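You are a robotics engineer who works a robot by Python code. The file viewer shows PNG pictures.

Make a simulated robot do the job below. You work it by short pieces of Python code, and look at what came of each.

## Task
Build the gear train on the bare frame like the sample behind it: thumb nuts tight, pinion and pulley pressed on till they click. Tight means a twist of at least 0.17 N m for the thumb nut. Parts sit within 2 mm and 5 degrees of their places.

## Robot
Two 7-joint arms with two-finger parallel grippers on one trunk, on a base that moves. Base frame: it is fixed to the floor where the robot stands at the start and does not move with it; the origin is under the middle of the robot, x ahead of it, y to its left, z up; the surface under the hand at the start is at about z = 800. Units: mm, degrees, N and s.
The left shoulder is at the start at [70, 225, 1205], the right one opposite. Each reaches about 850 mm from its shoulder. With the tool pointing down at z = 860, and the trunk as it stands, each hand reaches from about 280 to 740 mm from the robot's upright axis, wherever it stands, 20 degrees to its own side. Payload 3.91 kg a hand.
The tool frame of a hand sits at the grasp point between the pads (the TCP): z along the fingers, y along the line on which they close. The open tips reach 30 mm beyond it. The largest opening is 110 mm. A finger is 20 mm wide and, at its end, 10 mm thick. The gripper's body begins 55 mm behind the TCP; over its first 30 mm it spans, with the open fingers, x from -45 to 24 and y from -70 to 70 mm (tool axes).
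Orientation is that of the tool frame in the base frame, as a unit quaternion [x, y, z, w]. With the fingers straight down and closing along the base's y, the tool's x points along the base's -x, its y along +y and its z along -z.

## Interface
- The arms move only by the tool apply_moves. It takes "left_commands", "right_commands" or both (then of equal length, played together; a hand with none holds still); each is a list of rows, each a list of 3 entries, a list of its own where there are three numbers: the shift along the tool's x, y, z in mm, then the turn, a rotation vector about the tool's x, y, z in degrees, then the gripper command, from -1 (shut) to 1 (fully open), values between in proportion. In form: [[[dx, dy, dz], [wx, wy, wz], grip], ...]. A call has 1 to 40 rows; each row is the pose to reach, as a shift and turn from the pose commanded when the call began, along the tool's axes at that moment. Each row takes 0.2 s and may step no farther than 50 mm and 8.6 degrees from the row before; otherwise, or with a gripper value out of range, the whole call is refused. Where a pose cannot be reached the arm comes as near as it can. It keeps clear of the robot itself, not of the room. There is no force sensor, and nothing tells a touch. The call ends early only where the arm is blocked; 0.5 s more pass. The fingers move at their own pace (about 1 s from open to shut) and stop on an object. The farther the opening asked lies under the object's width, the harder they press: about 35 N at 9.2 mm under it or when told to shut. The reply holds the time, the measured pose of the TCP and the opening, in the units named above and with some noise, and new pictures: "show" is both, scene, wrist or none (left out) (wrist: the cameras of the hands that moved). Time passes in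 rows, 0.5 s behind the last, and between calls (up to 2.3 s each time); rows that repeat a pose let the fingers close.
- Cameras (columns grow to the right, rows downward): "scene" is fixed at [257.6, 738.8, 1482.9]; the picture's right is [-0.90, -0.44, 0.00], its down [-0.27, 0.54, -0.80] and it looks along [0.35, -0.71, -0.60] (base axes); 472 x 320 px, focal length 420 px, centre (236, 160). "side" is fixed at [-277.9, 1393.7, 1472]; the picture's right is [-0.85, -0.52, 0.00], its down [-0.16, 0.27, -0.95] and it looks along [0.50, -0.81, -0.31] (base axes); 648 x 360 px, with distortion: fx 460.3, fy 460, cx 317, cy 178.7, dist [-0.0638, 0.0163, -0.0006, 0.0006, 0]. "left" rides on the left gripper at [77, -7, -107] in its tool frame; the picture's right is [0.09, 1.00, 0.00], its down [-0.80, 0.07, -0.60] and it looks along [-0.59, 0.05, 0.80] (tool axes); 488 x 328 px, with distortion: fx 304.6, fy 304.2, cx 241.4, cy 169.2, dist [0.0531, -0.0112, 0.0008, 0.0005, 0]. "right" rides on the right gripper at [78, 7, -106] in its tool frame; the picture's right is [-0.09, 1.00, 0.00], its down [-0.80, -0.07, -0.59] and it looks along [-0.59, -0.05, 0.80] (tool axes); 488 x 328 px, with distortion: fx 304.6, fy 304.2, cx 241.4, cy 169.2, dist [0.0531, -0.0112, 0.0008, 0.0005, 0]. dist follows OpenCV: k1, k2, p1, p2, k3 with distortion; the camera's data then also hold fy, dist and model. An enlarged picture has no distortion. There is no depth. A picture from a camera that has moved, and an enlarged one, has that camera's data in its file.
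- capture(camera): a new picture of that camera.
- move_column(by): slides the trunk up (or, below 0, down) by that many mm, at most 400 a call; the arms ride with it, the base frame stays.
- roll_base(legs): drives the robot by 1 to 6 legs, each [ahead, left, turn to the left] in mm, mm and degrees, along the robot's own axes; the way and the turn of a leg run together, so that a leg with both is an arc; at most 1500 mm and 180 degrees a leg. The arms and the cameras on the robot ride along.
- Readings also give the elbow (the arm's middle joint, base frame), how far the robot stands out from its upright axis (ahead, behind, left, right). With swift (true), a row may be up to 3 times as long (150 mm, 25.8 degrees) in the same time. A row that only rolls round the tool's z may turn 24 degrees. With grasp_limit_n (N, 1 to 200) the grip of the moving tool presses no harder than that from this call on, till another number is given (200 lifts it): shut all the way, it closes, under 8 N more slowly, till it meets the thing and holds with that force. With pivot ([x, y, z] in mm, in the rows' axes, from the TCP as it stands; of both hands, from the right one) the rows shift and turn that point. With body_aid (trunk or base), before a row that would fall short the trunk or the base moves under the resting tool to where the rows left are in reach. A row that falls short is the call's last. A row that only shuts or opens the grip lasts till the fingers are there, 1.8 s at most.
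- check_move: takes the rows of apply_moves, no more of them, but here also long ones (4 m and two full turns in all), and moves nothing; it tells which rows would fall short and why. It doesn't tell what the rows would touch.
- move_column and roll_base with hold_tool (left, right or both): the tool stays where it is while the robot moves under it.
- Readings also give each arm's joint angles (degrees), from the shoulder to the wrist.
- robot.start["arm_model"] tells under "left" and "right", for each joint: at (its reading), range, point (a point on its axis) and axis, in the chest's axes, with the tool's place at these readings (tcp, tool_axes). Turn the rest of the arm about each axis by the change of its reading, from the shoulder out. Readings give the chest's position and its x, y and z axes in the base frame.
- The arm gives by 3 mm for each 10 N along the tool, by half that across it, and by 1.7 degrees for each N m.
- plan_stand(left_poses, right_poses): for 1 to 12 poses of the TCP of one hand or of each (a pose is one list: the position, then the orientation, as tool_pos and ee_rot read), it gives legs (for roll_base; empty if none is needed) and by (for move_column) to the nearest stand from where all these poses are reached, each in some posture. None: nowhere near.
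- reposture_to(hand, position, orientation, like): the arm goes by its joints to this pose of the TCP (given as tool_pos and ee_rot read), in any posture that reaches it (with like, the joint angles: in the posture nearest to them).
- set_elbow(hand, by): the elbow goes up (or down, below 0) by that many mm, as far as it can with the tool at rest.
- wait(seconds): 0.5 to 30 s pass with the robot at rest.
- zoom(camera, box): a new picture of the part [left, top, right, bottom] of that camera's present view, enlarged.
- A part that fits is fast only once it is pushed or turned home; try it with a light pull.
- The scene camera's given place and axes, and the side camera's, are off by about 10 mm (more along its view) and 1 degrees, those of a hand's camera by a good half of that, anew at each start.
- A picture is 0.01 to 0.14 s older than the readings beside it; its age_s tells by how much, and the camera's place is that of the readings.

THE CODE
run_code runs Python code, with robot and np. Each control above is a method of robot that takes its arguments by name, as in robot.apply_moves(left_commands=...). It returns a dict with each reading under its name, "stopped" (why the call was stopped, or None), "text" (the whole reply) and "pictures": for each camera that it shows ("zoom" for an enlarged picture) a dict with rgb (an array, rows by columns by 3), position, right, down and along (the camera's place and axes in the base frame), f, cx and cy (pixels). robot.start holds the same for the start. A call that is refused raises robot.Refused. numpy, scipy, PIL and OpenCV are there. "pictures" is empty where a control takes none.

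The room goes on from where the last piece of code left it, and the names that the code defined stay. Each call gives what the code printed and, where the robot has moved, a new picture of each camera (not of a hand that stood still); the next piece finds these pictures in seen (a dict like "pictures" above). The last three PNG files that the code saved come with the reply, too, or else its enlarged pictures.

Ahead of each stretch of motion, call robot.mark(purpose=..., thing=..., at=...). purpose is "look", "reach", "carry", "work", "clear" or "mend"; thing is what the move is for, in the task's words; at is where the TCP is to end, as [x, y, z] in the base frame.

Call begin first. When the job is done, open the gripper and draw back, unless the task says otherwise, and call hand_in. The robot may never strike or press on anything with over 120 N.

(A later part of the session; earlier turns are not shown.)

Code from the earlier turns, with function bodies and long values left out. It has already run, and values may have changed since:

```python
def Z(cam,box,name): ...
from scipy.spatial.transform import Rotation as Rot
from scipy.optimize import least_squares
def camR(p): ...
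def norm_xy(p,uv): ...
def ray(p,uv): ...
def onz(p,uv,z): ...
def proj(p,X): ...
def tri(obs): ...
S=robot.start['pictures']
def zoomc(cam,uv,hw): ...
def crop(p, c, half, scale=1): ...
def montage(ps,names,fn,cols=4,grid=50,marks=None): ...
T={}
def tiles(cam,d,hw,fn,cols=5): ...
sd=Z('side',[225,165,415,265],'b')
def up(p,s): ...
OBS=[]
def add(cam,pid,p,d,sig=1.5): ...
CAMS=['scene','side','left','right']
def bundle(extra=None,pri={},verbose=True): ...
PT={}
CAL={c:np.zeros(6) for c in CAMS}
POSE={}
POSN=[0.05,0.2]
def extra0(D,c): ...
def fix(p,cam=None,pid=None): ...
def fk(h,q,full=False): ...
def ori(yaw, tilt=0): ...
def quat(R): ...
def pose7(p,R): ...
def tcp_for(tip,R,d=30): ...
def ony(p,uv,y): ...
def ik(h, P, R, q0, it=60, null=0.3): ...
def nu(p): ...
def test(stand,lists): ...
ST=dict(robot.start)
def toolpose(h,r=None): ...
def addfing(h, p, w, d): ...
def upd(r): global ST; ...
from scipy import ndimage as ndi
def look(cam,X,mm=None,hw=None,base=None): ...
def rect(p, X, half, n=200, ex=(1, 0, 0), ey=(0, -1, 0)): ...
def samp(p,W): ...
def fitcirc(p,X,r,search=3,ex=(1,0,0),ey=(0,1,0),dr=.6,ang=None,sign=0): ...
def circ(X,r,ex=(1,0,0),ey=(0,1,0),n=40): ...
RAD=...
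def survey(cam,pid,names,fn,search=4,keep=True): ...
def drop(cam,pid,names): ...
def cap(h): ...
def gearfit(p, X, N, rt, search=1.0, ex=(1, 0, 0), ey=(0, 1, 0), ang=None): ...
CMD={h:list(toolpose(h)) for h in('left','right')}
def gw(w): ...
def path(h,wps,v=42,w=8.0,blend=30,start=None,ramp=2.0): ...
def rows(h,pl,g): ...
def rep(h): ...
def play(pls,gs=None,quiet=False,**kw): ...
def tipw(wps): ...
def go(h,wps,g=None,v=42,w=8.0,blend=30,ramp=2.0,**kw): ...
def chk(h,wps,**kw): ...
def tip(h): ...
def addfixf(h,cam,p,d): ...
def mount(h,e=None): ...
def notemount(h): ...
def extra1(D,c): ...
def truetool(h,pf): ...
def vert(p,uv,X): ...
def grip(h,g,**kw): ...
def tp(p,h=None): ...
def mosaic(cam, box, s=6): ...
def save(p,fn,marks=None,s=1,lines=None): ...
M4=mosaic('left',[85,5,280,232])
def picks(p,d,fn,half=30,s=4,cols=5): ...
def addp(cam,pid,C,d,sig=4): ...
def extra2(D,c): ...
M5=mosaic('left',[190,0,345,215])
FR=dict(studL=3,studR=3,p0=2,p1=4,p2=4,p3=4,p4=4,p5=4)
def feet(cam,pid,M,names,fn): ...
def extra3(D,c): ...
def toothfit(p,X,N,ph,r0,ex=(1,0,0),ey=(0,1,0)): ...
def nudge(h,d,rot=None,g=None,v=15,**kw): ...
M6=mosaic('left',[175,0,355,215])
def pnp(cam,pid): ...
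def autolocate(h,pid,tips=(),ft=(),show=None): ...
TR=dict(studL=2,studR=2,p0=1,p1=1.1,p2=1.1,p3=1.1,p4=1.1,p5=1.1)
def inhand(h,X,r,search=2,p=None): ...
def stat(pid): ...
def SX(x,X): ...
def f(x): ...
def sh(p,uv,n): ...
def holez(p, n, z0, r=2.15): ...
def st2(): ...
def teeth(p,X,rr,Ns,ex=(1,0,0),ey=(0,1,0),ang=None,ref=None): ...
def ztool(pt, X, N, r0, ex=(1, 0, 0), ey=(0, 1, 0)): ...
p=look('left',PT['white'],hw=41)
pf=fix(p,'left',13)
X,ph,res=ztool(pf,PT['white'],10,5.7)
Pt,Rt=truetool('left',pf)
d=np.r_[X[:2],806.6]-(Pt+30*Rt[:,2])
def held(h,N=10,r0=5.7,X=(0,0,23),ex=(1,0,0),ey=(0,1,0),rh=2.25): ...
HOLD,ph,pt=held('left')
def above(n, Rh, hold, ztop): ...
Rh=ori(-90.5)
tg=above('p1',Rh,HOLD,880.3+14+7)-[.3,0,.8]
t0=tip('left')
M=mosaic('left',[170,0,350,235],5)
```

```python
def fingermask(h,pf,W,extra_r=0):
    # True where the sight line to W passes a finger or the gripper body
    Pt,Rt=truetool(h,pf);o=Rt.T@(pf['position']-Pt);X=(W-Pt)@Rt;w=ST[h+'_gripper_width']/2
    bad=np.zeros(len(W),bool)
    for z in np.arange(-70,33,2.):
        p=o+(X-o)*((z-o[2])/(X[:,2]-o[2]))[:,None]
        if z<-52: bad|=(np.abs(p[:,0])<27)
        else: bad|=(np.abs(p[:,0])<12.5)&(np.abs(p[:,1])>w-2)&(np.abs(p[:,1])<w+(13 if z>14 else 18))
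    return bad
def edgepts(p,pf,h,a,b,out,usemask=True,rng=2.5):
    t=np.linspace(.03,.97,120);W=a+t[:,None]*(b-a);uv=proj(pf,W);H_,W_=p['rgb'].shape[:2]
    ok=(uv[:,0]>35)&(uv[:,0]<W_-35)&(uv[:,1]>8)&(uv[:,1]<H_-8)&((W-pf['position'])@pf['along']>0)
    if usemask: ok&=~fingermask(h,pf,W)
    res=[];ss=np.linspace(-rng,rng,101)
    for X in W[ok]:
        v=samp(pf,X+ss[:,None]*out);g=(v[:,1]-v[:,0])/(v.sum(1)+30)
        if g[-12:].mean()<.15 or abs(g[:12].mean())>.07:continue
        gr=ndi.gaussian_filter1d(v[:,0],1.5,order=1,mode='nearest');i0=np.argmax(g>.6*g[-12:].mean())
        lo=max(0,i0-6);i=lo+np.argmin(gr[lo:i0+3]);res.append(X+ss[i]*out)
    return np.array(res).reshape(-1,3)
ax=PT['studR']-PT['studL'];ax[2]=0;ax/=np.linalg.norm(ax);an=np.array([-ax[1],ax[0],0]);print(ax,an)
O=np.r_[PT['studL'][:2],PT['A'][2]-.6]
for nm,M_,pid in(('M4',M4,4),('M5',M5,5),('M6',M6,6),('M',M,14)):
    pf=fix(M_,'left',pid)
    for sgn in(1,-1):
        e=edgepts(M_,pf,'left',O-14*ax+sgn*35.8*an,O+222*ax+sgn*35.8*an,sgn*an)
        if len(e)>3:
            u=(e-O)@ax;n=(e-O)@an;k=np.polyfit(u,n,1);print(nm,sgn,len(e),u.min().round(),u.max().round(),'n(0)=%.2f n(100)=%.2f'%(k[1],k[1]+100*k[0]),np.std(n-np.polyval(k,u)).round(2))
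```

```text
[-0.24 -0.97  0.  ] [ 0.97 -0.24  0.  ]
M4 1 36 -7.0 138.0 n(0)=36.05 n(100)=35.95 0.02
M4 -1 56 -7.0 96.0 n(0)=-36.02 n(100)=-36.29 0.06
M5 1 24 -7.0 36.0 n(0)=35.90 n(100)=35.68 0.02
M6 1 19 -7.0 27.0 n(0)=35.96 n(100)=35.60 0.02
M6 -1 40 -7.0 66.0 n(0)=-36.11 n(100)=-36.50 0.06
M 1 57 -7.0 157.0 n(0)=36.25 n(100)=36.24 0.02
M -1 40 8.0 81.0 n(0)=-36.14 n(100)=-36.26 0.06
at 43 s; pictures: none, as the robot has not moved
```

```python
EDG=[]
def axes_(D=None):
    D=D or PT;a=D['studR']-D['studL'];a=a*[1,1,0];a=a/np.linalg.norm(a);return np.r_[D['studL'][:2],D['A'][2]-.6],a,np.array([-a[1],a[0],0])
def addedges(h,pid,pics,usemask=True):
    EDG[:]=[e for e in EDG if(e['cam'],e['pid'])!=(h,pid)]
    O,ax,an=axes_()
    for sgn in(1,-1):
        pts=[]
        for p in pics:
            pf=fix(p,h,pid);pts.append(edgepts(p,pf,h,O-14*ax+sgn*36*an,O+222*ax+sgn*36*an,sgn*an,usemask))
        e=np.vstack(pts)
        if len(e)<6:continue
        u=(e-O)@ax;n=(e-O)@an;s=least_squares(lambda k:np.polyval(k,u)-n,[0,np.median(n)],loss='cauchy',f_scale=.05);g=np.abs(s.fun)<.2
        print('edge',sgn,g.sum(),len(g),u[g].min().round(),u[g].max().round(),'n %.2f'%np.median(n))
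        for uu in np.linspace(u[g].min(),u[g].max(),3):
            uv=proj(pf,O+uu*ax+np.polyval(s.x,uu)*an)[0]
            EDG.append(dict(cam=h,pid=pid,R=camR(p),o=np.array(p['position'],float),xy=norm_xy(p,uv)[0],sgn=sgn))
def edgeres(E_,e,D):
    O,ax,an=axes_(D);Rs=np.array([o['R'] for o in E_])
    o=np.array([o['o'] for o in E_])+np.einsum('nij,nj->ni',Rs,e[:,3:])
    d=np.einsum('nij,nj->ni',Rs,Rot.from_rotvec(np.radians(e[:,:3])).apply(np.array([np.r_[o['xy'],1] for o in E_])))
    X=o+d*((O[2]-o[:,2])/d[:,2])[:,None]
    return ((X-O)@an-36.03*np.array([o['sgn'] for o in E_]))/.1
def pnp(cam,pid,quiet=False):
    ob=[o for o in OBS if o['cam']==cam and o['pid']==pid and o['n'] in PT];E_=[o for o in EDG if o['cam']==cam and o['pid']==pid]
    def f(q):
        e=CAL[cam]+q;Ri=Rot.from_rotvec(np.radians(e[:3])).inv();out=[]
        for o in ob:
            v=Ri.apply(o['R'].T@(PT[o['n']]-o['o'])-e[3:]);out+=list((v[:2]/v[2]-o['xy'])/o['s'])
        if E_:out+=list(edgeres(E_,np.tile(e,(len(E_),1)),PT))
        return np.r_[out,q[:3]/POSN[0],q[3:]/POSN[1]]
    s=least_squares(f,np.zeros(6),loss='soft_l1',f_scale=2);POSE[cam,pid]=s.x
    if not quiet:print('pnp',s.x,'+-',np.sqrt(np.diag(np.linalg.inv(s.jac.T@s.jac))),{o['n']:s.fun[2*i:2*i+2].round(1).tolist() for i,o in enumerate(ob)},s.fun[2*len(ob):-6].round(1))
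def bundle(extra=None,verbose=True):
    names=sorted({o['n'] for o in OBS}); pids=sorted({(o['cam'],o['pid']) for o in OBS+EDG if o['cam'] in('left','right')},key=str)
    X0=[]
    for n in names:
        if n in PT: X0.append(PT[n]);continue
        o=[o for o in OBS if o['n']==n][0]; d=o['R']@np.r_[o['xy'],1]; X0.append(o['o']+d*(830-o['o'][2])/d[2])
    ni={n:i for i,n in enumerate(names)};pi={p:i for i,p in enumerate(pids)}
    ci=np.array([CAMS.index(o['cam']) for o in OBS]);qi=np.array([pi.get((o['cam'],o['pid']),len(pids)) for o in OBS]);xi=np.array([ni[o['n']] for o in OBS])
    eci=np.array([CAMS.index(o['cam']) for o in EDG]);eqi=np.array([pi[o['cam'],o['pid']] for o in EDG])
    Rs=np.array([o['R'] for o in OBS]);os_=np.array([o['o'] for o in OBS]);xy=np.array([o['xy'] for o in OBS]);sg=np.array([o['s'] for o in OBS])
    def un(x): return x[:24].reshape(4,6),x[24:24+6*len(pids)].reshape(-1,6),x[24+6*len(pids):].reshape(-1,3)
    def f(x,parts=False):
        c,q,X=un(x);q1=np.vstack([q,np.zeros(6)]);e=c[ci]+q1[qi]
        v=np.einsum('nij,ni->nj',Rs,X[xi]-os_)-e[:,3:];v=Rot.from_rotvec(np.radians(e[:,:3])).inv().apply(v)
        r=(v[:,:2]/v[:,2:]-xy)/sg[:,None];D={n:X[i] for n,i in ni.items()};er=edgeres(EDG,c[eci]+q1[eqi],D)
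        if parts:return r,er
        sc=np.array([[.7]*3+[7,7,14]]*2+[[.4]*3+[4,4,8]]*2)
        return np.concatenate([r.ravel(),er,(c/sc).ravel(),(q/np.array([POSN[0]]*3+[POSN[1]]*3)).ravel(),np.array(extra(D,c),float).ravel()])
    x0=np.r_[np.array([CAL[c] for c in CAMS]).ravel(),np.ravel([POSE.get(p,np.zeros(6)) for p in pids]),np.ravel(X0)]
    s=least_squares(f,x0,loss='soft_l1',f_scale=2.0,x_scale='jac',max_nfev=15,ftol=1e-5)
    c,q,X=un(s.x); cs,qs,Xs=un(np.sqrt(np.diag(np.linalg.pinv(s.jac.T@s.jac))))
    for i,k in enumerate(CAMS): CAL[k]=c[i]
    for n,i in ni.items(): PT[n]=X[i]
    for p,i in pi.items(): POSE[p]=q[i]
    r,er=f(s.x,True);print('rms',np.sqrt((r**2).mean()).round(2),np.sqrt((er**2).mean()).round(2))
    for o,e in zip(OBS,r):
        if np.abs(e).max()>3:print('outlier',o['cam'],o['pid'],o['n'],e)
    if verbose:
        for i,k in enumerate(CAMS):print(k,c[i],'+-',cs[i])
        for n,i in ni.items():
            if verbose is True or n in verbose:print(n,X[i],Xs[i])
for M_,pid in((M4,4),(M5,5),(M6,6),(M,14)): addedges('left',pid,[M_])
Pt,Rt=autolocate('left',14,['studL'],['studL'])
def topgear(h,pid,name,n,z,N=10,r0=5.7,p=None):
    # centre and tooth phase of a gear face seated on pin n
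    X=np.r_[PT[n][:2],z];p=p or look(h,X,mm=r0+4);pf=fix(p,h,pid)
    X1,r,q=fitcirc(pf,X,r0,1.5,dr=.4);_,ph,a=teeth(pf,X1,r0+1.7,[N],ref=r0-1);X2,r,res=toothfit(pf,X1,N,ph+180/N,r0)
    print(name,X2-X,'r %.3f'%r,'phase',ph,a,res);return p,proj(pf,X2)[0],ph
p,uv,PH0=topgear('left',14,'pinion','p0',852.3);add('left',14,p,{'g0':uv},1.5);PT['g0']=np.r_[PT['p0'][:2],852.3]
def extra4(D,c):
    o=extra3(D,c)+list((D['g0']-D['p0']*[1,1,0]-[0,0,D['A'][2]+13.9])/.15)+[(D['p5'][2]-D['p4'][2])/1.5]
    return o
PINS=['studL','p0','p1','p2','p3','p4','p5','studR','A']
bundle(extra4,PINS)
Pt,Rt=truetool('left',fix(M,'left',14));HOLD,ph,pt=held('left')
Xp=Pt+Rt@HOLD;print(Xp,PT['p1']-Xp,'err',Pt-CMD['left'][0],np.degrees(Rot.from_matrix(Rt@CMD['left'][1].T).as_rotvec()))
s1=look('scene',Xp-[0,0,10],hw=20);s2=look('side',Xp-[0,0,10],hw=17)
montage([up(s1,1.5),up(s2,1.3)],['scene','side'],'c.png',2,marks=[proj(fix(up(s1,1.5)),np.vstack([circ(Xp,2.25,n=20),circ(Xp-[0,0,14],16.5)])),proj(fix(up(s2,1.3)),np.vstack([circ(Xp,2.25,n=20),circ(Xp-[0,0,14],16.5)]))])
```

```text
edge 1 34 34 -7.0 138.0 n 35.95
edge -1 56 56 -7.0 96.0 n -36.15
edge 1 24 24 -7.0 36.0 n 35.85
edge 1 19 19 -7.0 27.0 n 35.95
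edge -1 39 39 -7.0 64.0 n -36.25
edge 1 57 57 -7.0 157.0 n 36.25
edge -1 37 39 8.0 77.0 n -36.15
studL [ 0.31 -0.29  0.  ] r 2.22 q 0.053
studL_f [ 0.03 -0.04  0.  ] r 3.04 q 0.009
pnp [-0.05  0.06  0.04 -0.21 -0.65  0.73] +- [0.08 0.07 0.06 0.25 0.26 0.2 ] {'studL': [-1.2, -1.0], 'studL_f': [0.1, 0.6]} [-0.2 -0.   0.1 -0.4 -0.3 -0.1]
pinion [-0.02  0.1   0.  ] r 5.695 phase 12.04 0.24 [-0.01 -0.01  0.01 -0.    0.01 -0.   -0.04  0.02  0.01 -0.  ]
rms 0.48 0.37
scene [-0.6  -0.52 -0.1   6.    2.83 -5.72] +- [0.09 0.09 0.07 1.47 1.57 1.28]
side [ 0.11 -0.29  0.1  -3.85 -3.69  1.97] +- [0.1  0.09 0.09 2.6  2.79 2.57]
left [-0.35 -0.18  0.6  -3.71 -2.37  8.6 ] +- [0.08 0.07 0.06 0.18 0.23 0.35]
right [ 0.06  0.38 -0.14 -0.6   8.24  8.04] +- [0.15 0.14 0.07 0.45 0.41 0.35]
A [487.42  49.46 838.58] [0.24 0.31 0.41]
p0 [441.68  19.97 850.57] [0.22 0.3  0.45]
p1 [443.3   -2.73 880.68] [0.22 0.34 0.45]
p2 [429.7  -24.3  880.67] [0.25 0.38 0.45]
p3 [430.72 -52.9  880.64] [0.27 0.42 0.46]
p4 [415.14 -82.12 880.74] [0.29 0.47 0.46]
p5 [ 413.72 -115.7   880.9 ] [0.58 1.35 0.84]
studL [449.75  43.72 891.8 ] [0.21 0.28 0.41]
studR [ 399.39 -157.35  891.83] [0.38 0.81 0.45]
held [-0.58 -0.02 22.91] hole [-0.58 -0.02 22.91] 2.274 phase -0.87 [ 0.44 -0.01  0.01  0.02 -0.02 -0.    0.    0.01  0.02 -0.04]
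[441.45  -0.84 901.06] [  1.85  -1.89 -20.39] err [-1.49  1.89  0.64] [ 0.06 -0.09 -0.08]
at 43 s; pictures: c.png
```

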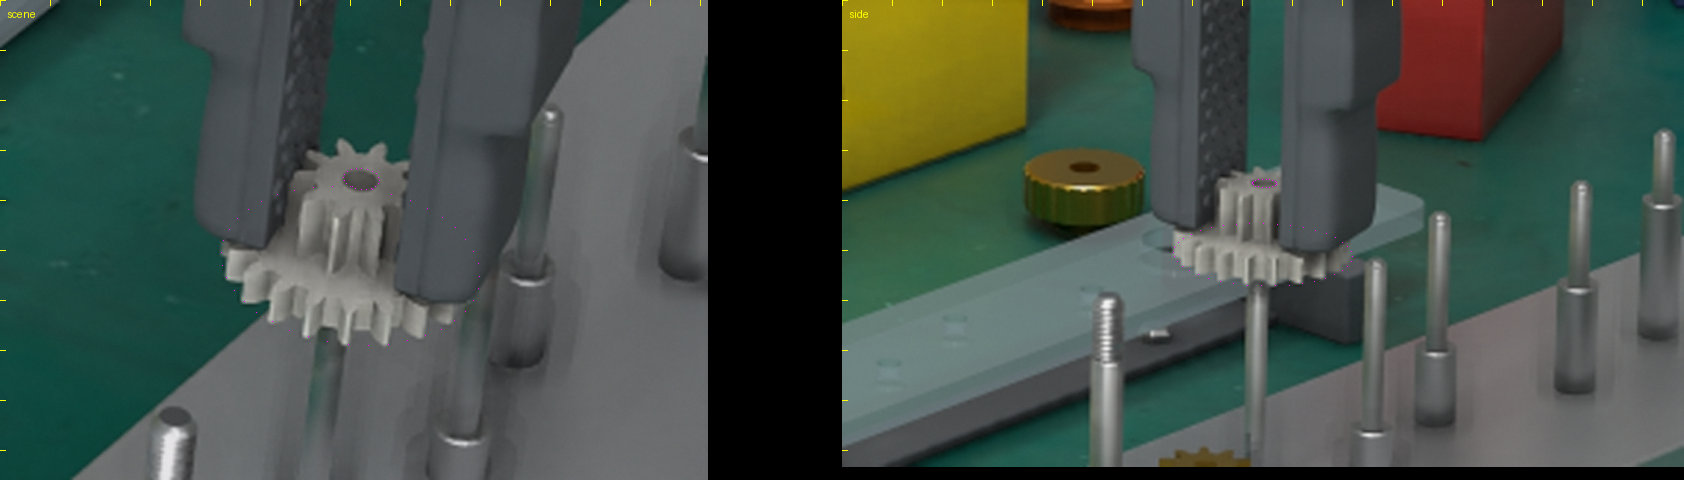

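```python
GT={'g0':('p0',10,5.7)}
def locate(h,pid,tips=(),ft=(),gears=(),box=(150,0,370,235)):
    cap(h);notemount(h);M=mosaic(h,list(box),5);T[h,pid]=M
    for it in range(2):
        out={}
        for n in list(tips)+[k+'_f' for k in ft]:
            pf=fix(M,h,pid)
            if n.endswith('_f'):
                if n not in PT:PT[n]=np.r_[PT[n[:-2]][:2],PT['A'][2]]
                d=pf['position']-PT[n];X,r,q=fitcirc(pf,PT[n],FR[n[:-2]],search=2 if it==0 else .5,dr=.35,ang=np.degrees(np.arctan2(d[1],d[0]))+np.arange(-88,89,4));r0=FR[n[:-2]]
            else: X,r,q=fitcirc(pf,PT[n],TR[n],2 if it==0 else .5,dr=.3);r0=TR[n]
            drop(h,pid,[n]);ok=abs(r-r0)<.15 and q<.06
            if ok:add(h,pid,M,{n:proj(pf,X)[0]},1.3)
            if it:print(n,X-PT[n],'r %.2f q %.3f'%(r,q),ok)
        for g in gears:
            n,N,r0=GT[g];pf=fix(M,h,pid);X=PT[g]
            X1,r,q=fitcirc(pf,X,r0,2 if it==0 else .5,dr=.4);_,ph,a=teeth(pf,X1,r0+1.7,[N],ref=r0-1);X2,r,res=toothfit(pf,X1,N,ph+180/N,r0)
            drop(h,pid,[g]);ok=abs(r-r0)<.1
            if ok:add(h,pid,M,{g:proj(pf,X2)[0]},1.5)
            PH[g]=ph
            if it:print(g,X2-X,'r %.3f'%r,'phase',ph,a,ok)
        addedges(h,pid,[M]) if it==0 else None
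        pnp(h,pid,quiet=it==0)
    Pt,Rt=truetool(h,fix(M,h,pid));print('err',Pt-CMD[h][0],np.degrees(Rot.from_matrix(Rt@CMD[h][1].T).as_rotvec()))
    return Pt,Rt
PH={}
nudge('left',[1.7,-1.7,-4.4],v=4,ramp=0)
Pt,Rt=locate('left',15,['studL'],['studL'],['g0']);Xp=Pt+Rt@HOLD;print(PT['p1']-Xp+[0,0,14])
```

```text
["left joints allow a turn about the tool's z of: [300.0, -60.0]"]
left t 44.0 pos [443.7  -1.9 920.7] tip [443.7  -1.9 890.7] meas-cmd [-0.93  1.98  1.76] rot [ 0.    0.   -0.15] w 15.7 q [110.0, 26.5, -113.0, 132.8, -68.1, 3.9, 114.9] chest z 1203.5
edge 1 58 58 -7.0 155.0 n 36.60
edge -1 73 73 10.0 144.0 n -35.40
studL [ 0.36 -0.29  0.  ] r 2.17 q 0.052 False
studL_f [-0.02  0.    0.  ] r 3.00 q 0.011 True
g0 [ 0.07 -0.02  0.  ] r 5.678 phase 12.12 0.24 True
pnp [ 0.07 -0.02  0.02 -0.43 -0.07 -0.17] +- [0.08 0.07 0.06 0.29 0.3  0.19] {'studL_f': [0.2, 0.0], 'g0': [-0.4, -0.1]} [-0.6 -0.   0.5  0.7  0.  -0.6]
err [-1.61  1.48  0.37] [ 0.12  0.07 -0.13]
[ 0.33  0.2  -1.72]
at 44 s; pictures: scene, left, side, 311_zoom.png, 312_zoom.png, 313_zoom.png
```

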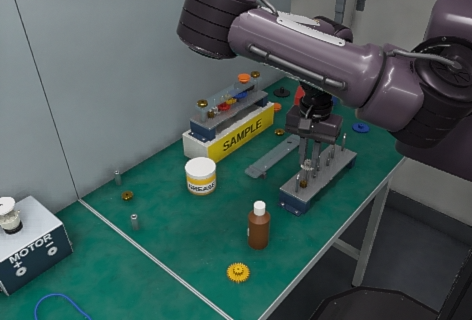

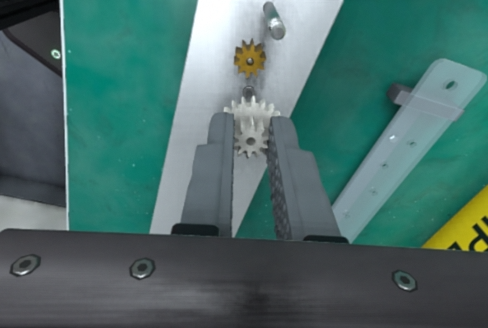

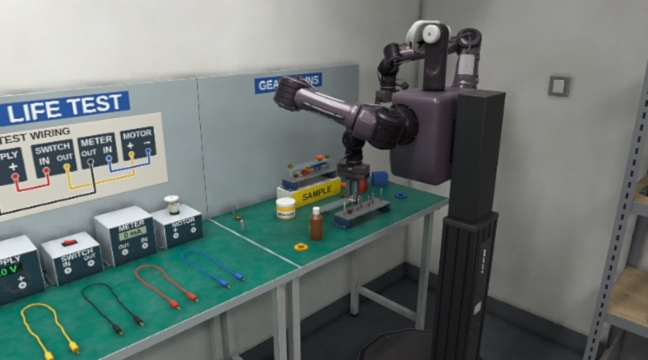

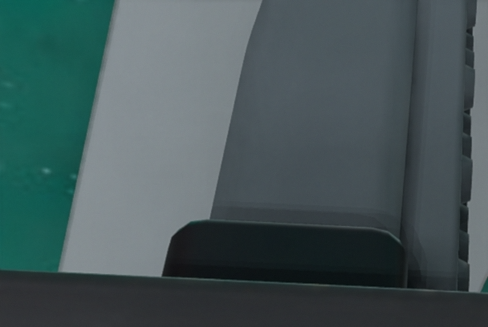

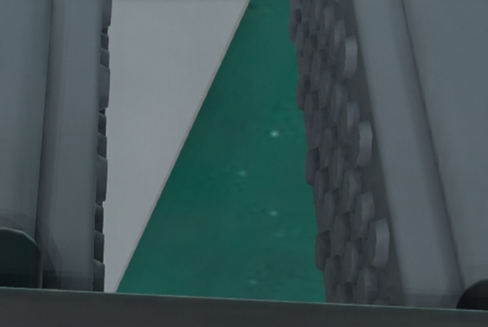

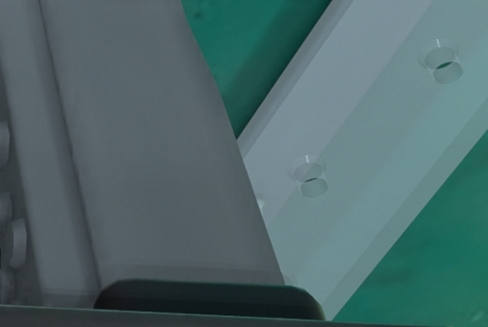

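```python
def zerr(h): return toolpose(h)[0][2]-CMD[h][0][2]
robot.mark(purpose='carry',thing='white gear',at=[443.3,-2.7,877.5])
nudge('left',[.3,.2,-8],v=4,ramp=0)
if zerr('left')<3.2:
    nudge('left',[0,0,-20],v=10,ramp=0)
    Pt,Rt=locate('left',16,['studL'],['studL'],['g0']);HOLD,ph,pt=held('left');Xp=Pt+Rt@HOLD;print(Xp,PT['p1']-Xp)
    save(crop(T['left',16],proj(fix(T['left',16]),PT['g0']+[0,-10,0])[0],250),'a.png',s=2)
```

```text
["left joints allow a turn about the tool's z of: [300.0, -60.0]"]
left t 45.1 pos [442.5  -1.5 913.5] tip [442.5   -1.33 883.5 ] meas-cmd [-2.43  2.18  2.56] rot [ 0.32 -0.   -0.15] w 15.7 q [109.1, 25.9, -113.6, 131.9, -67.8, 3.0, 114.6] chest z 1203.5
["left joints allow a turn about the tool's z of: [300.0, -60.0]"]
left t 46.0 pos [443.3  -2.6 891.5] tip [443.3   -2.43 861.5 ] meas-cmd [-1.63  1.08  0.56] rot [ 0.32 -0.   -0.15] w 15.7 q [106.3, 25.0, -115.8, 130.5, -66.6, -0.6, 113.6] chest z 1203.5
edge 1 40 40 -7.0 125.0 n 35.45
edge -1 57 57 6.0 111.0 n -36.55
studL [ 0.21 -0.2   0.  ] r 2.17 q 0.067 False
studL_f [-0.03  0.    0.  ] r 3.01 q 0.002 True
g0 [0.01 0.03 0.  ] r 5.677 phase 11.76 0.16 True
pnp [ 0.02  0.07 -0.03  0.33  0.25  0.21] +- [0.08 0.08 0.06 0.26 0.25 0.17] {'studL_f': [0.3, 0.0], 'g0': [-0.1, 0.2]} [-0.3  0.   0.4  0.8 -0.  -0.9]
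err [-1.53  1.07  1.37] [ 0.29 -0.02 -0.06]
held [ 0.81 -0.38 20.27] hole [ 1.11 -0.32 20.27] 2.209 phase -2.09 [ 0.51  0.08 -0.01 -0.02  0.24 -0.66  0.01  0.49 -0.03 -0.  ]
[443.04  -1.69 872.04] [ 0.27 -1.04  8.63]
at 46 s; pictures: scene, left, side, a.png
```

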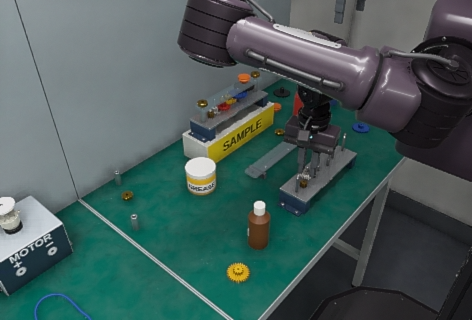

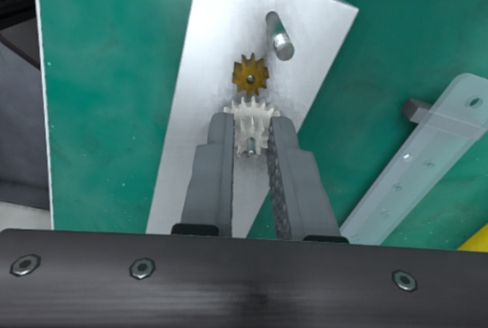

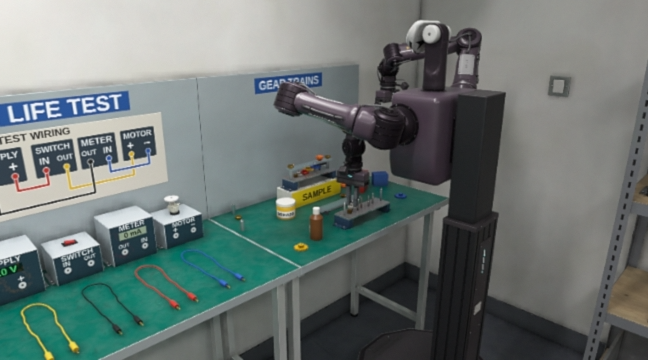

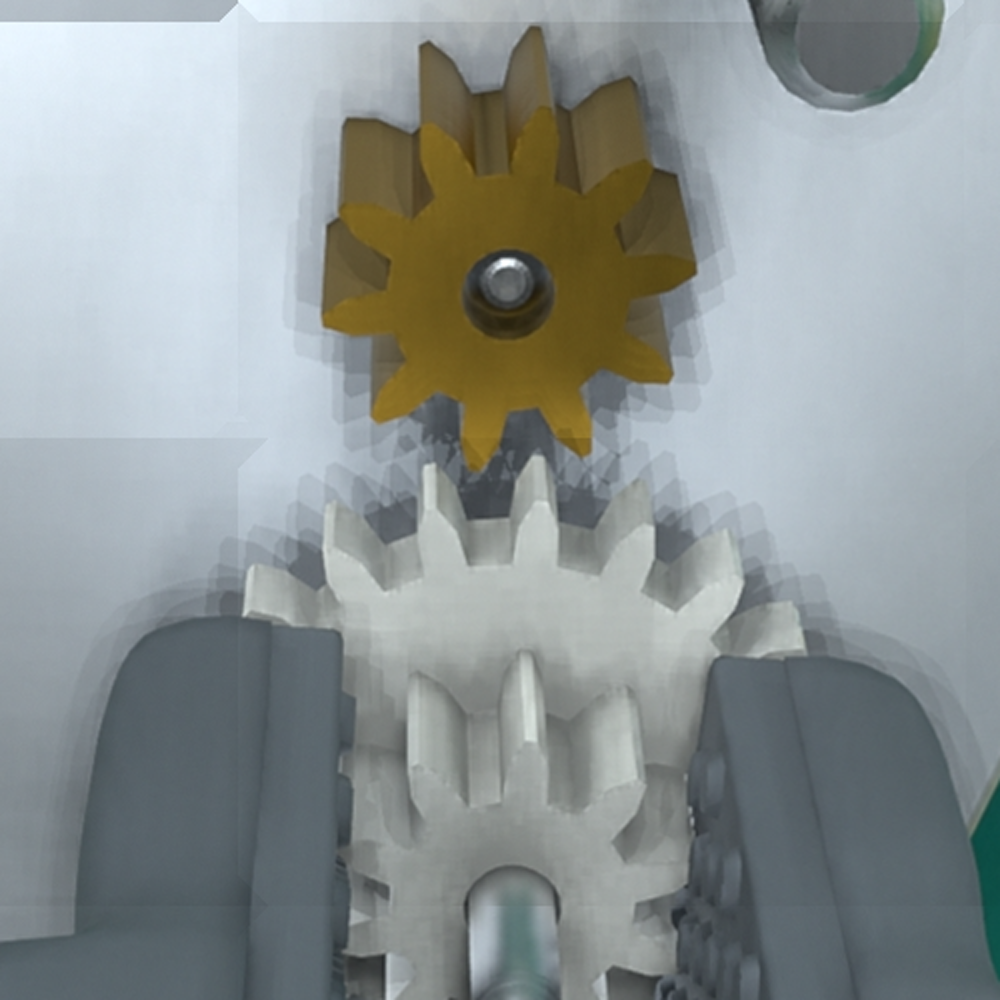

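```python
nudge('left',[0,0,-15.3],v=5,ramp=0)
Pt,Rt=locate('left',17,[],['studL'],['g0']);print('top height',(Pt+Rt@np.array([-.58,0,22.9]))[2]-PT['A'][2])
s1=look('scene',[443,5,850],hw=20);s2=look('side',[443,5,850],hw=17)
montage([up(s1,1.5),up(s2,1.3)],['scene','side'],'c.png',2)
save(crop(T['left',17],proj(fix(T['left',17]),PT['g0']+[0,-10,0])[0],250),'a.png',s=1.5)
```

```text
["left joints allow a turn about the tool's z of: [290.0, -60.0]"]
left t 47.2 pos [444.   -2.  876.5] tip [443.92  -1.83 846.5 ] meas-cmd [-0.93  1.68  0.86] rot [0.32 0.16 0.01] w 15.7 q [104.4, 23.8, -117.9, 128.8, -65.1, -2.8, 112.5] chest z 1205.2
edge 1 27 27 -7.0 109.0 n 34.95
edge -1 47 47 4.0 90.0 n -36.60
studL_f [-0.04 -0.    0.  ] r 3.01 q 0.002 True
g0 [0.01 0.02 0.  ] r 5.680 phase 11.99 0.22 True
pnp [ 0.01  0.09 -0.03  0.64  0.26 -0.97] +- [0.08 0.09 0.07 0.26 0.23 0.16] {'studL_f': [0.4, -0.1], 'g0': [-0.1, 0.1]} [-0.2 -0.1  0.   0.9  0.2 -0.5]
err [-1.34  1.02  1.77] [ 0.47  0.06 -0.05]
top height 15.921406078001155
at 47 s; pictures: scene, left, side, c.png, a.png
```

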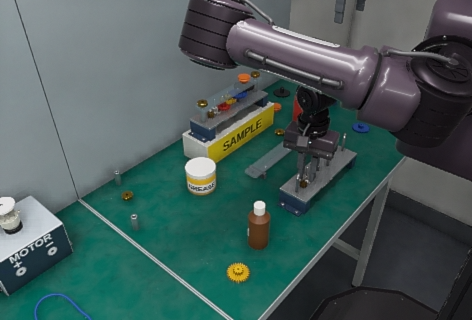

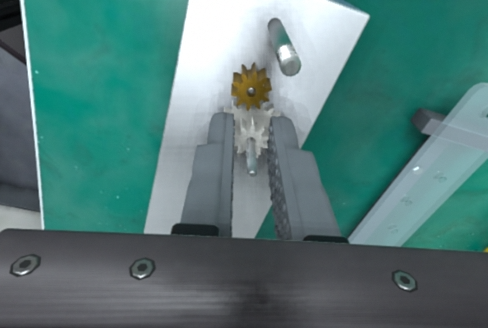

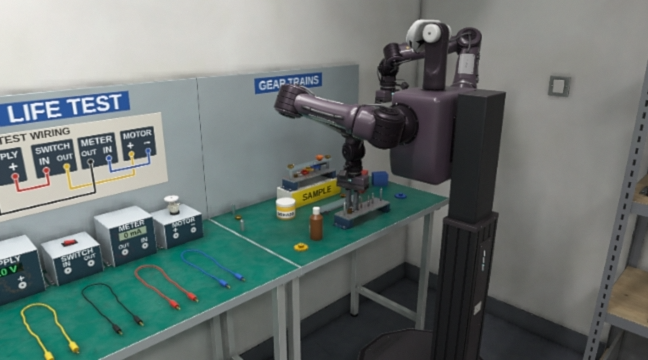

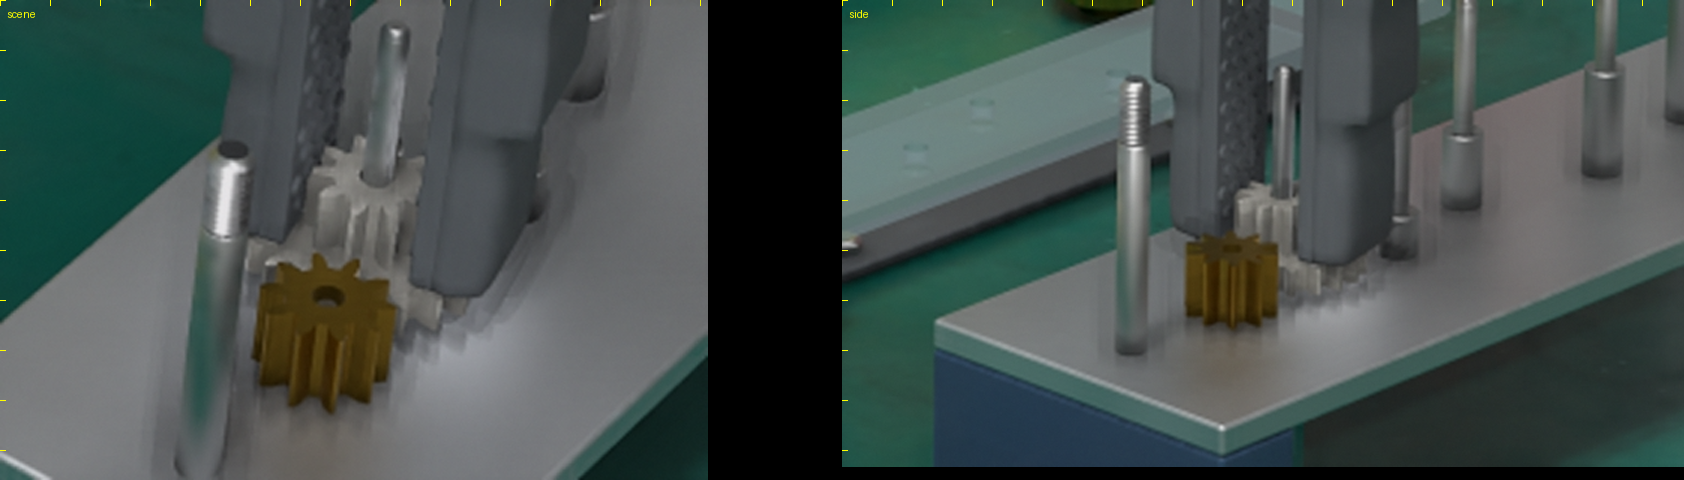

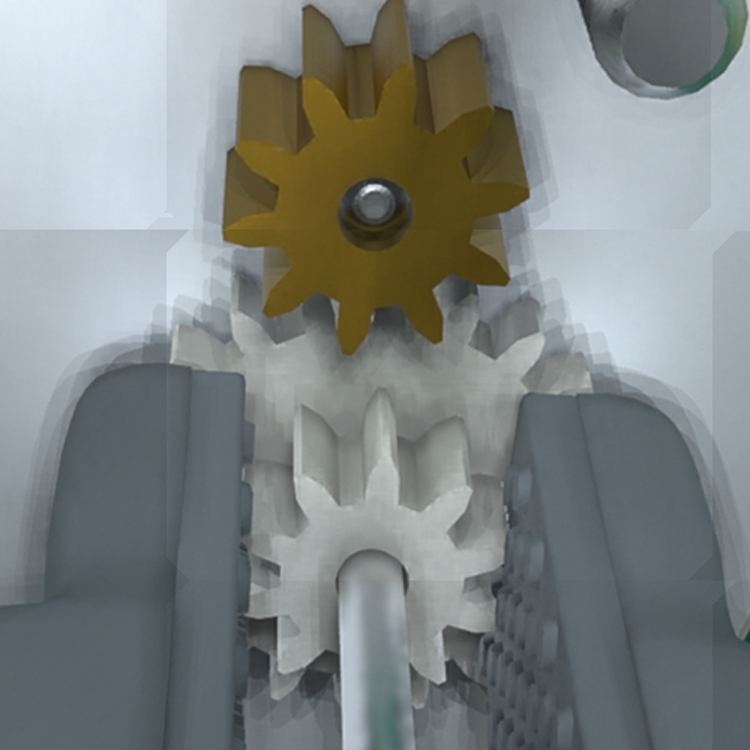

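```python
O,ax,an=axes_()
def nu(p): return np.round([p@an,p@ax,p[2]],1)
ZT=799.8
sc=fix(S['scene'],'scene');L0=fix(S['left'],'left',0);R0=fix(S['right'],'right',0);sdf=fix(sd,'side')
R2=fix(T['right',2,'red'],'right',2);R2f=dict(R2);R2f.update({k:S['right'][k] for k in('f','cx','cy','fy','dist')})
print('wall',[nu(onz(R2f,uv,ZT)) for uv in[(178,177),(290,172),(378,168)]],nu(onz(sc,(80,199),ZT)),nu(onz(sc,(287,76),ZT)))
print('red',nu(PT['red']),'sp1',nu(PT['sp1']),'black',nu(PT['black']),'pulley',nu(PT['pulley']),'blue',nu(PT['blue']),'nut2',nu(PT['nut2']))
b=onz(sdf,(470,104),ZT);print('red box',nu(b),vert(sdf,(472,39),b)[2]);zr=vert(sdf,(472,39),b)[2]
print([nu(onz(R2f,uv,zr)) for uv in[(263,81),(321,56),(332,85),(279,110)]])
b=onz(sdf,(554,80),ZT);print('blue box',nu(b),vert(sdf,(556,41),b)[2]);zb=vert(sdf,(556,41),b)[2]
print([nu(onz(R2f,uv,zb)) for uv in[(170,73),(188,43),(233,72),(213,101)]])
print('yellow',teeth(fix(T['left','yellow'],'left',0),fitcirc(fix(T['left','yellow'],'left',0),PT['yellow'],2.25,2)[0],8.9,[11,12,13],ref=6))
chk('left',[((443,-3,915),ori(-90)),((470,190,940),ori(-90)),((480.6,278.8,900),ori(-90)),((480.6,278.8,807),ori(-90))])
chk('right',[((700,-351,920),ori(-14,14)),((722.5,-357,808),ori(-14,14))])
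```

```text
wall [array([824.8, 370.7, 799.8]), array([823.7, 166.9, 799.8]), array([822.5,  12. , 799.8])] [ 823.5 -469.1  799.8] [821.2 375.5 799.8]
red [786.9 171.  813.6] sp1 [ 798.2 -374.1  836.3] black [757.9 256.  823.8] pulley [712.1 159.2 814.6] blue [459.9 236.5 813.6] nut2 [621.9  55.8 812.5]
red box [599.7 157.2 799.8] 886.410501844018
[array([621. , 219.6, 886.4]), array([595.9, 154.4, 886.4]), array([630.3, 137.6, 886.4]), array([659.3, 199.6, 886.4])]
blue box [582.4 308.1 799.8] 854.1013092343557
[array([617. , 335.8, 854.1]), array([582.3, 307.4, 854.1]), array([619.4, 255.8, 854.1]), array([657.1, 285.2, 854.1])]
yellow (12, np.float64(-11.22), np.float64(0.22))
13 left hand would fall short: row 7, 8, 9, 10, 11, 12 (row 7: joint 4, 5 at its end (1 is at the shoulder); short by 32.0 mm and 0.0 degrees; another posture of the arm reaches the last pose; with body_aid the robot looks for a place from which the rows are in reach)
12 right hand would fall short: row 8, 9, 10, 11, 12 (row 8: joint 1, 2 at its end (1 is at the shoulder); short by 28.0 mm and 1.0 degrees; another posture of the arm reaches the last pose; with body_aid the robot looks for a place from which the rows are in reach)
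at 47 s; pictures: scene, side
```

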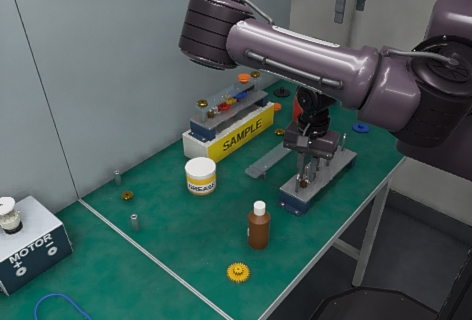

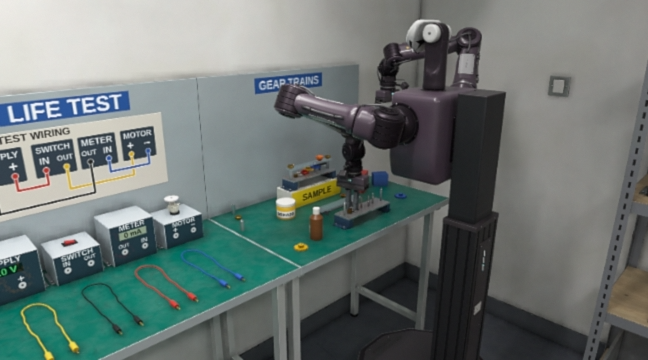

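```python
yy=-11.2+15-90
Wy=[((443,-3,908),ori(-90)),((520,80,915),ori(-90)),((560,200,895),ori(yy)),((510,272,865),ori(yy)),((480.6,278.8,840),ori(yy))]
chk('left',Wy+[((480.6,278.8,807),ori(yy))])
def chestT():
    return np.array(ST['chest position']),np.array(ST['chest axes']).T
Pc,Rc_=chestT()
print(Pc+Rc_@fk('right',ST['right_joint angles'])[0],ST['right_tool_pos'])
for tgt,Rg in(((600,-340,1010),ori(-14,14)),((620,-345,980),ori(-14,14))):
  for q0 in([100,30,-110,100,-70,0,110],[90,60,-100,100,-70,0,110]):
    q,e,a,pts=ik('right',Rc_.T@(np.array(tgt)-Pc),Rc_.T@Rg,q0);print(q.round(),e,a)
    qs=np.array(ST['right_joint angles'])
    for t in np.linspace(0,1,7):
        P,R,pts,_=fk('right',qs+t*(q-qs),True);print('   ',nu(Pc+Rc_@P),(Rc_@R)[:,2],nu(Pc+Rc_@pts[3]))
    break
```

```text
13 every row is in reach
[ 475.85 -370.23 1138.1 ] [480.7, -371.7, 1136.2]
[ 116.   45. -114.  102.  -74.    5.  148.] 2.428351918216984e-13 2.8495080818919706e-14
    [ 551.5  243.5 1138.1] [ 0. -0. -1.] [ 286.8  386.6 1429. ]
    [ 549.8  355.6 1142.3] [ 0.21  0.09 -0.97] [ 209.9  451.1 1377.5]
    [ 548.9  390.  1089.7] [ 0.34  0.24 -0.91] [ 185.3  491.7 1293.2]
    [ 575.   342.3 1029.6] [ 0.36  0.39 -0.85] [ 220.7  504.3 1217.8]
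    [607.7 252.9 997.3] [ 0.28  0.44 -0.85] [ 295.5  489.4 1187.8]
    [631.8 184.  990. ] [ 0.21  0.3  -0.93] [ 371.9  451.7 1218.4]
    [ 664.7  184.  1010. ] [ 0.23 -0.06 -0.97] [ 412.3  397.6 1298. ]
[ 109.   44. -111.   96.  -73.    2.  144.] 6.207395036836247e-13 6.081454047618924e-14
    [ 551.5  243.5 1138.1] [ 0. -0. -1.] [ 286.8  386.6 1429. ]
    [ 554.9  358.5 1140.5] [ 0.22  0.09 -0.97] [ 213.6  451.7 1376.4]
    [ 555.7  399.6 1083.8] [ 0.34  0.22 -0.91] [ 190.2  492.2 1292.2]
    [ 582.5  357.5 1015.2] [ 0.36  0.36 -0.86] [ 224.4  504.2 1214.9]
    [618.3 268.8 973.5] [ 0.29  0.42 -0.86] [ 298.5  487.8 1179.5]
    [647.4 194.5 961. ] [ 0.21  0.29 -0.93] [ 377.9  447.7 1202.1]
    [685.3 184.  980. ] [ 0.23 -0.06 -0.97] [ 427.1  390.6 1274.4]
at 47 s; pictures: scene, side
```

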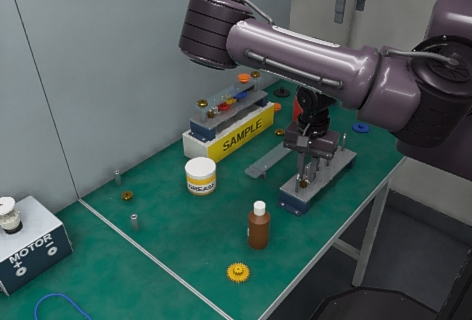

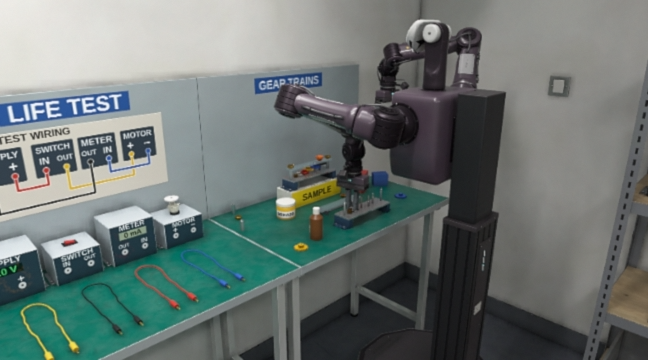

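```python
robot.mark(purpose='clear',thing='white gear',at=[443,-3,938])
grip('left',gw(24),quiet=True)
robot.mark(purpose='reach',thing='yellow gear',at=[481,279,870])
Wy[0]=(tip('left')+[0,0,66],CMD['left'][1])
pl=path('left',tipw(Wy),blend=30)
play({'left':pl},{'left':[gw(24)]*4+[gw(33)]*(len(pl)-4)})
cap('left');notemount('left');survey('left',18,['yellow'],'a.png')
robot.mark(purpose='reach',thing='red gear',at=[620,-345,1000])
Rg=ori(-14,14)
r=upd(robot.reposture_to(hand='right',position=[620,-345,1000],orientation=quat(Rg).tolist(),like=[108,45,-110,97,-72,2,144]));print(r['text'])
CMD['right']=[np.array([620.,-345,1000]),Rg];rep('right')
```

```text
["left joints allow a turn about the tool's z of: [290.0, -60.0]"]
["left joints allow a turn about the tool's z of: [220.0, -120.0]"]
left t 52.4 pos [480.8 277.6 870.8] tip [480.72 277.51 840.8 ] meas-cmd [ 0.2 -1.2  0.8] rot [-0.17  0.16 -0.15] w 32.7 q [105.7, 96.3, -121.2, 132.0, -79.3, -11.6, 50.8] chest z 1205.8
yellow [479.67 279.3  813.61] d [-0.83  0.66  0.  ] r 2.26 q 0.001
t: 57.7
left_tool_pos: [480.9, 277.7, 870.7]
left_ee_rot: [0.684, 0.729, -0.002, 0.0]
left_gripper_width: 32.7
left_joint angles: [105.3, 96.6, -120.3, 132.3, -79.8, -11.3, 51.0]
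left_elbow: [292.2, 487.8, 1188.6]
right_tool_pos: [620.6, -344.2, 999.3]
right_ee_rot: [0.122, 0.985, -0.015, 0.121]
right_gripper_width: 109.9
right_joint angles: [109.0, 45.1, -105.7, 97.5, -77.7, 1.5, 144.1]
right_elbow: [315.5, -488.5, 1269.6]
trunk travel left (down, up): [-700.0, 240.0]
robot x, y, heading: [129.4, -13.4, -12.1]
stands out: [582.0, 265.0, 596.0, 498.0]
chest position: [130.1, -13.1, 1203.0]
chest axes: [[0.9778, -0.2093, -0.0033], [0.2093, 0.9778, -0.0007], [0.0034, 0.0, 1.0]]
right t 57.7 pos [ 620.6 -344.2  999.3] tip [ 627.64 -345.97  970.19] meas-cmd [ 0.6  0.8 -0.7] rot [-0.   -0.01 -0.12] w 109.9 q [109.0, 45.1, -105.7, 97.5, -77.7, 1.5, 144.1] chest z 1203.0
at 58 s; pictures: scene, right, left, side, a.png
```

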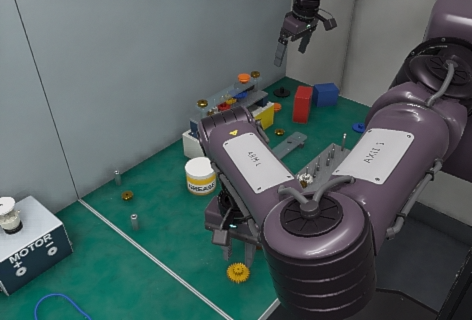

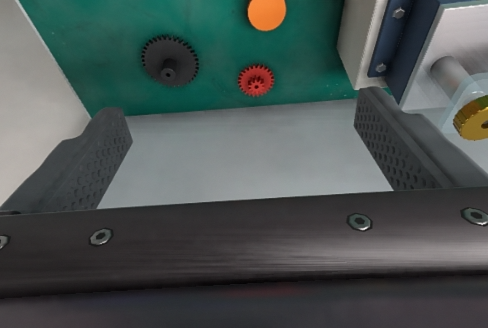

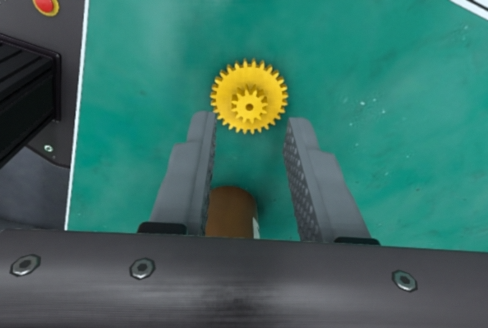

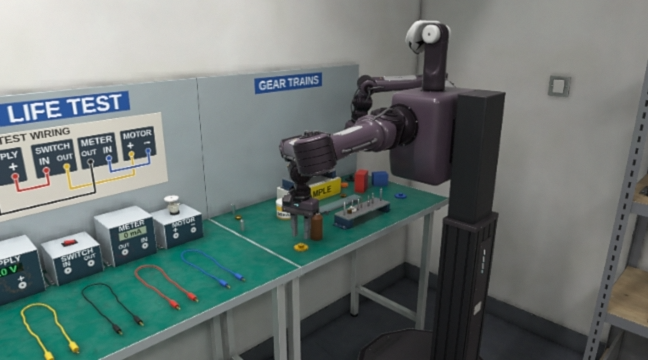

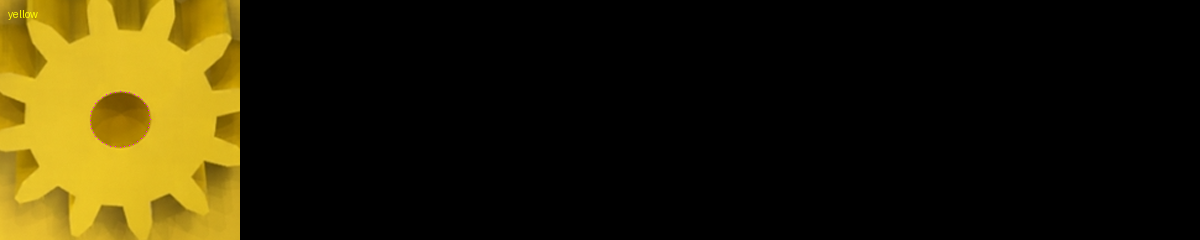

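```python
cap('right');print(notemount('right'));RAD['pulley']=15.8
survey('right',19,['black','red'],'a.png')
bundle(extra4,['red','black','yellow'])
Rg=ori(-10.1,14);tg=PT['red']*[1,1,0]+[0,0,808.3]
# the axis of the gear crosses the tool axis about 3.5 mm above the tip
tg=tg+Rg[:,2]*[1,1,0]*3.5
hv=tg-36*Rg[:,2]
robot.mark(purpose='reach',thing='red gear',at=tcp_for(hv,Rg).tolist())
chk('right',[(hv-50*Rg[:,2],Rg),(tg,Rg)])
go('right',[(hv-50*Rg[:,2],Rg),(hv,Rg)],g=gw(30),v=36)
cap('right');print(notemount('right'))
survey('right',20,['red','black'],'a.png')
fz=zoomc('right',(238,112),70);save(fz,'b.png',s=3)
```

```text
[  79.24    6.32 -106.86]
black [ 674.24 -432.98  823.75] d [ 1.28 -0.51  0.  ] r 2.25 q 0.005
red [ 723.11 -357.5   813.61] d [ 1.36 -0.42  0.  ] r 2.26 q 0.004
rms 0.47 0.36
scene [-0.6  -0.55 -0.12  6.41  2.82 -6.03] +- [0.09 0.08 0.06 1.37 1.48 1.22]
side [ 0.1  -0.33  0.08 -2.94 -3.96  1.49] +- [0.09 0.08 0.08 2.44 2.66 2.49]
left [-0.29 -0.17  0.59 -3.55 -2.18  8.56] +- [0.07 0.06 0.06 0.17 0.21 0.35]
right [ 0.02  0.38 -0.18 -0.46  7.95  8.  ] +- [0.15 0.14 0.07 0.43 0.4  0.34]
black [ 673.63 -432.63  823.56] [0.88 0.87 1.01]
red [ 722.33 -357.16  813.55] [0.91 0.71 0.62]
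yellow [480.33 278.86 813.55] [0.35 0.4  0.59]
7 every row is in reach
["right joints allow a turn about the tool's z of: [50.0, -320.0]"]
right t 59.5 pos [ 709.2 -355.3  872.9] tip [ 716.14 -356.64  843.74] meas-cmd [ 1.75 -0.8   0.56] rot [-0.1   0.4  -0.09] w 29.8 q [94.2, 29.3, -113.2, 67.7, -60.7, 2.6, 129.0] chest z 1204.3
[  78.38    7.47 -106.07]
red [ 723.24 -357.82  813.55] d [ 0.91 -0.66  0.  ] r 2.25 q 0.002
black [ 674.85 -432.93  823.56] d [ 1.23 -0.3   0.  ] r 2.26 q 0.000
at 60 s; pictures: scene, right, side, a.png, b.png
```

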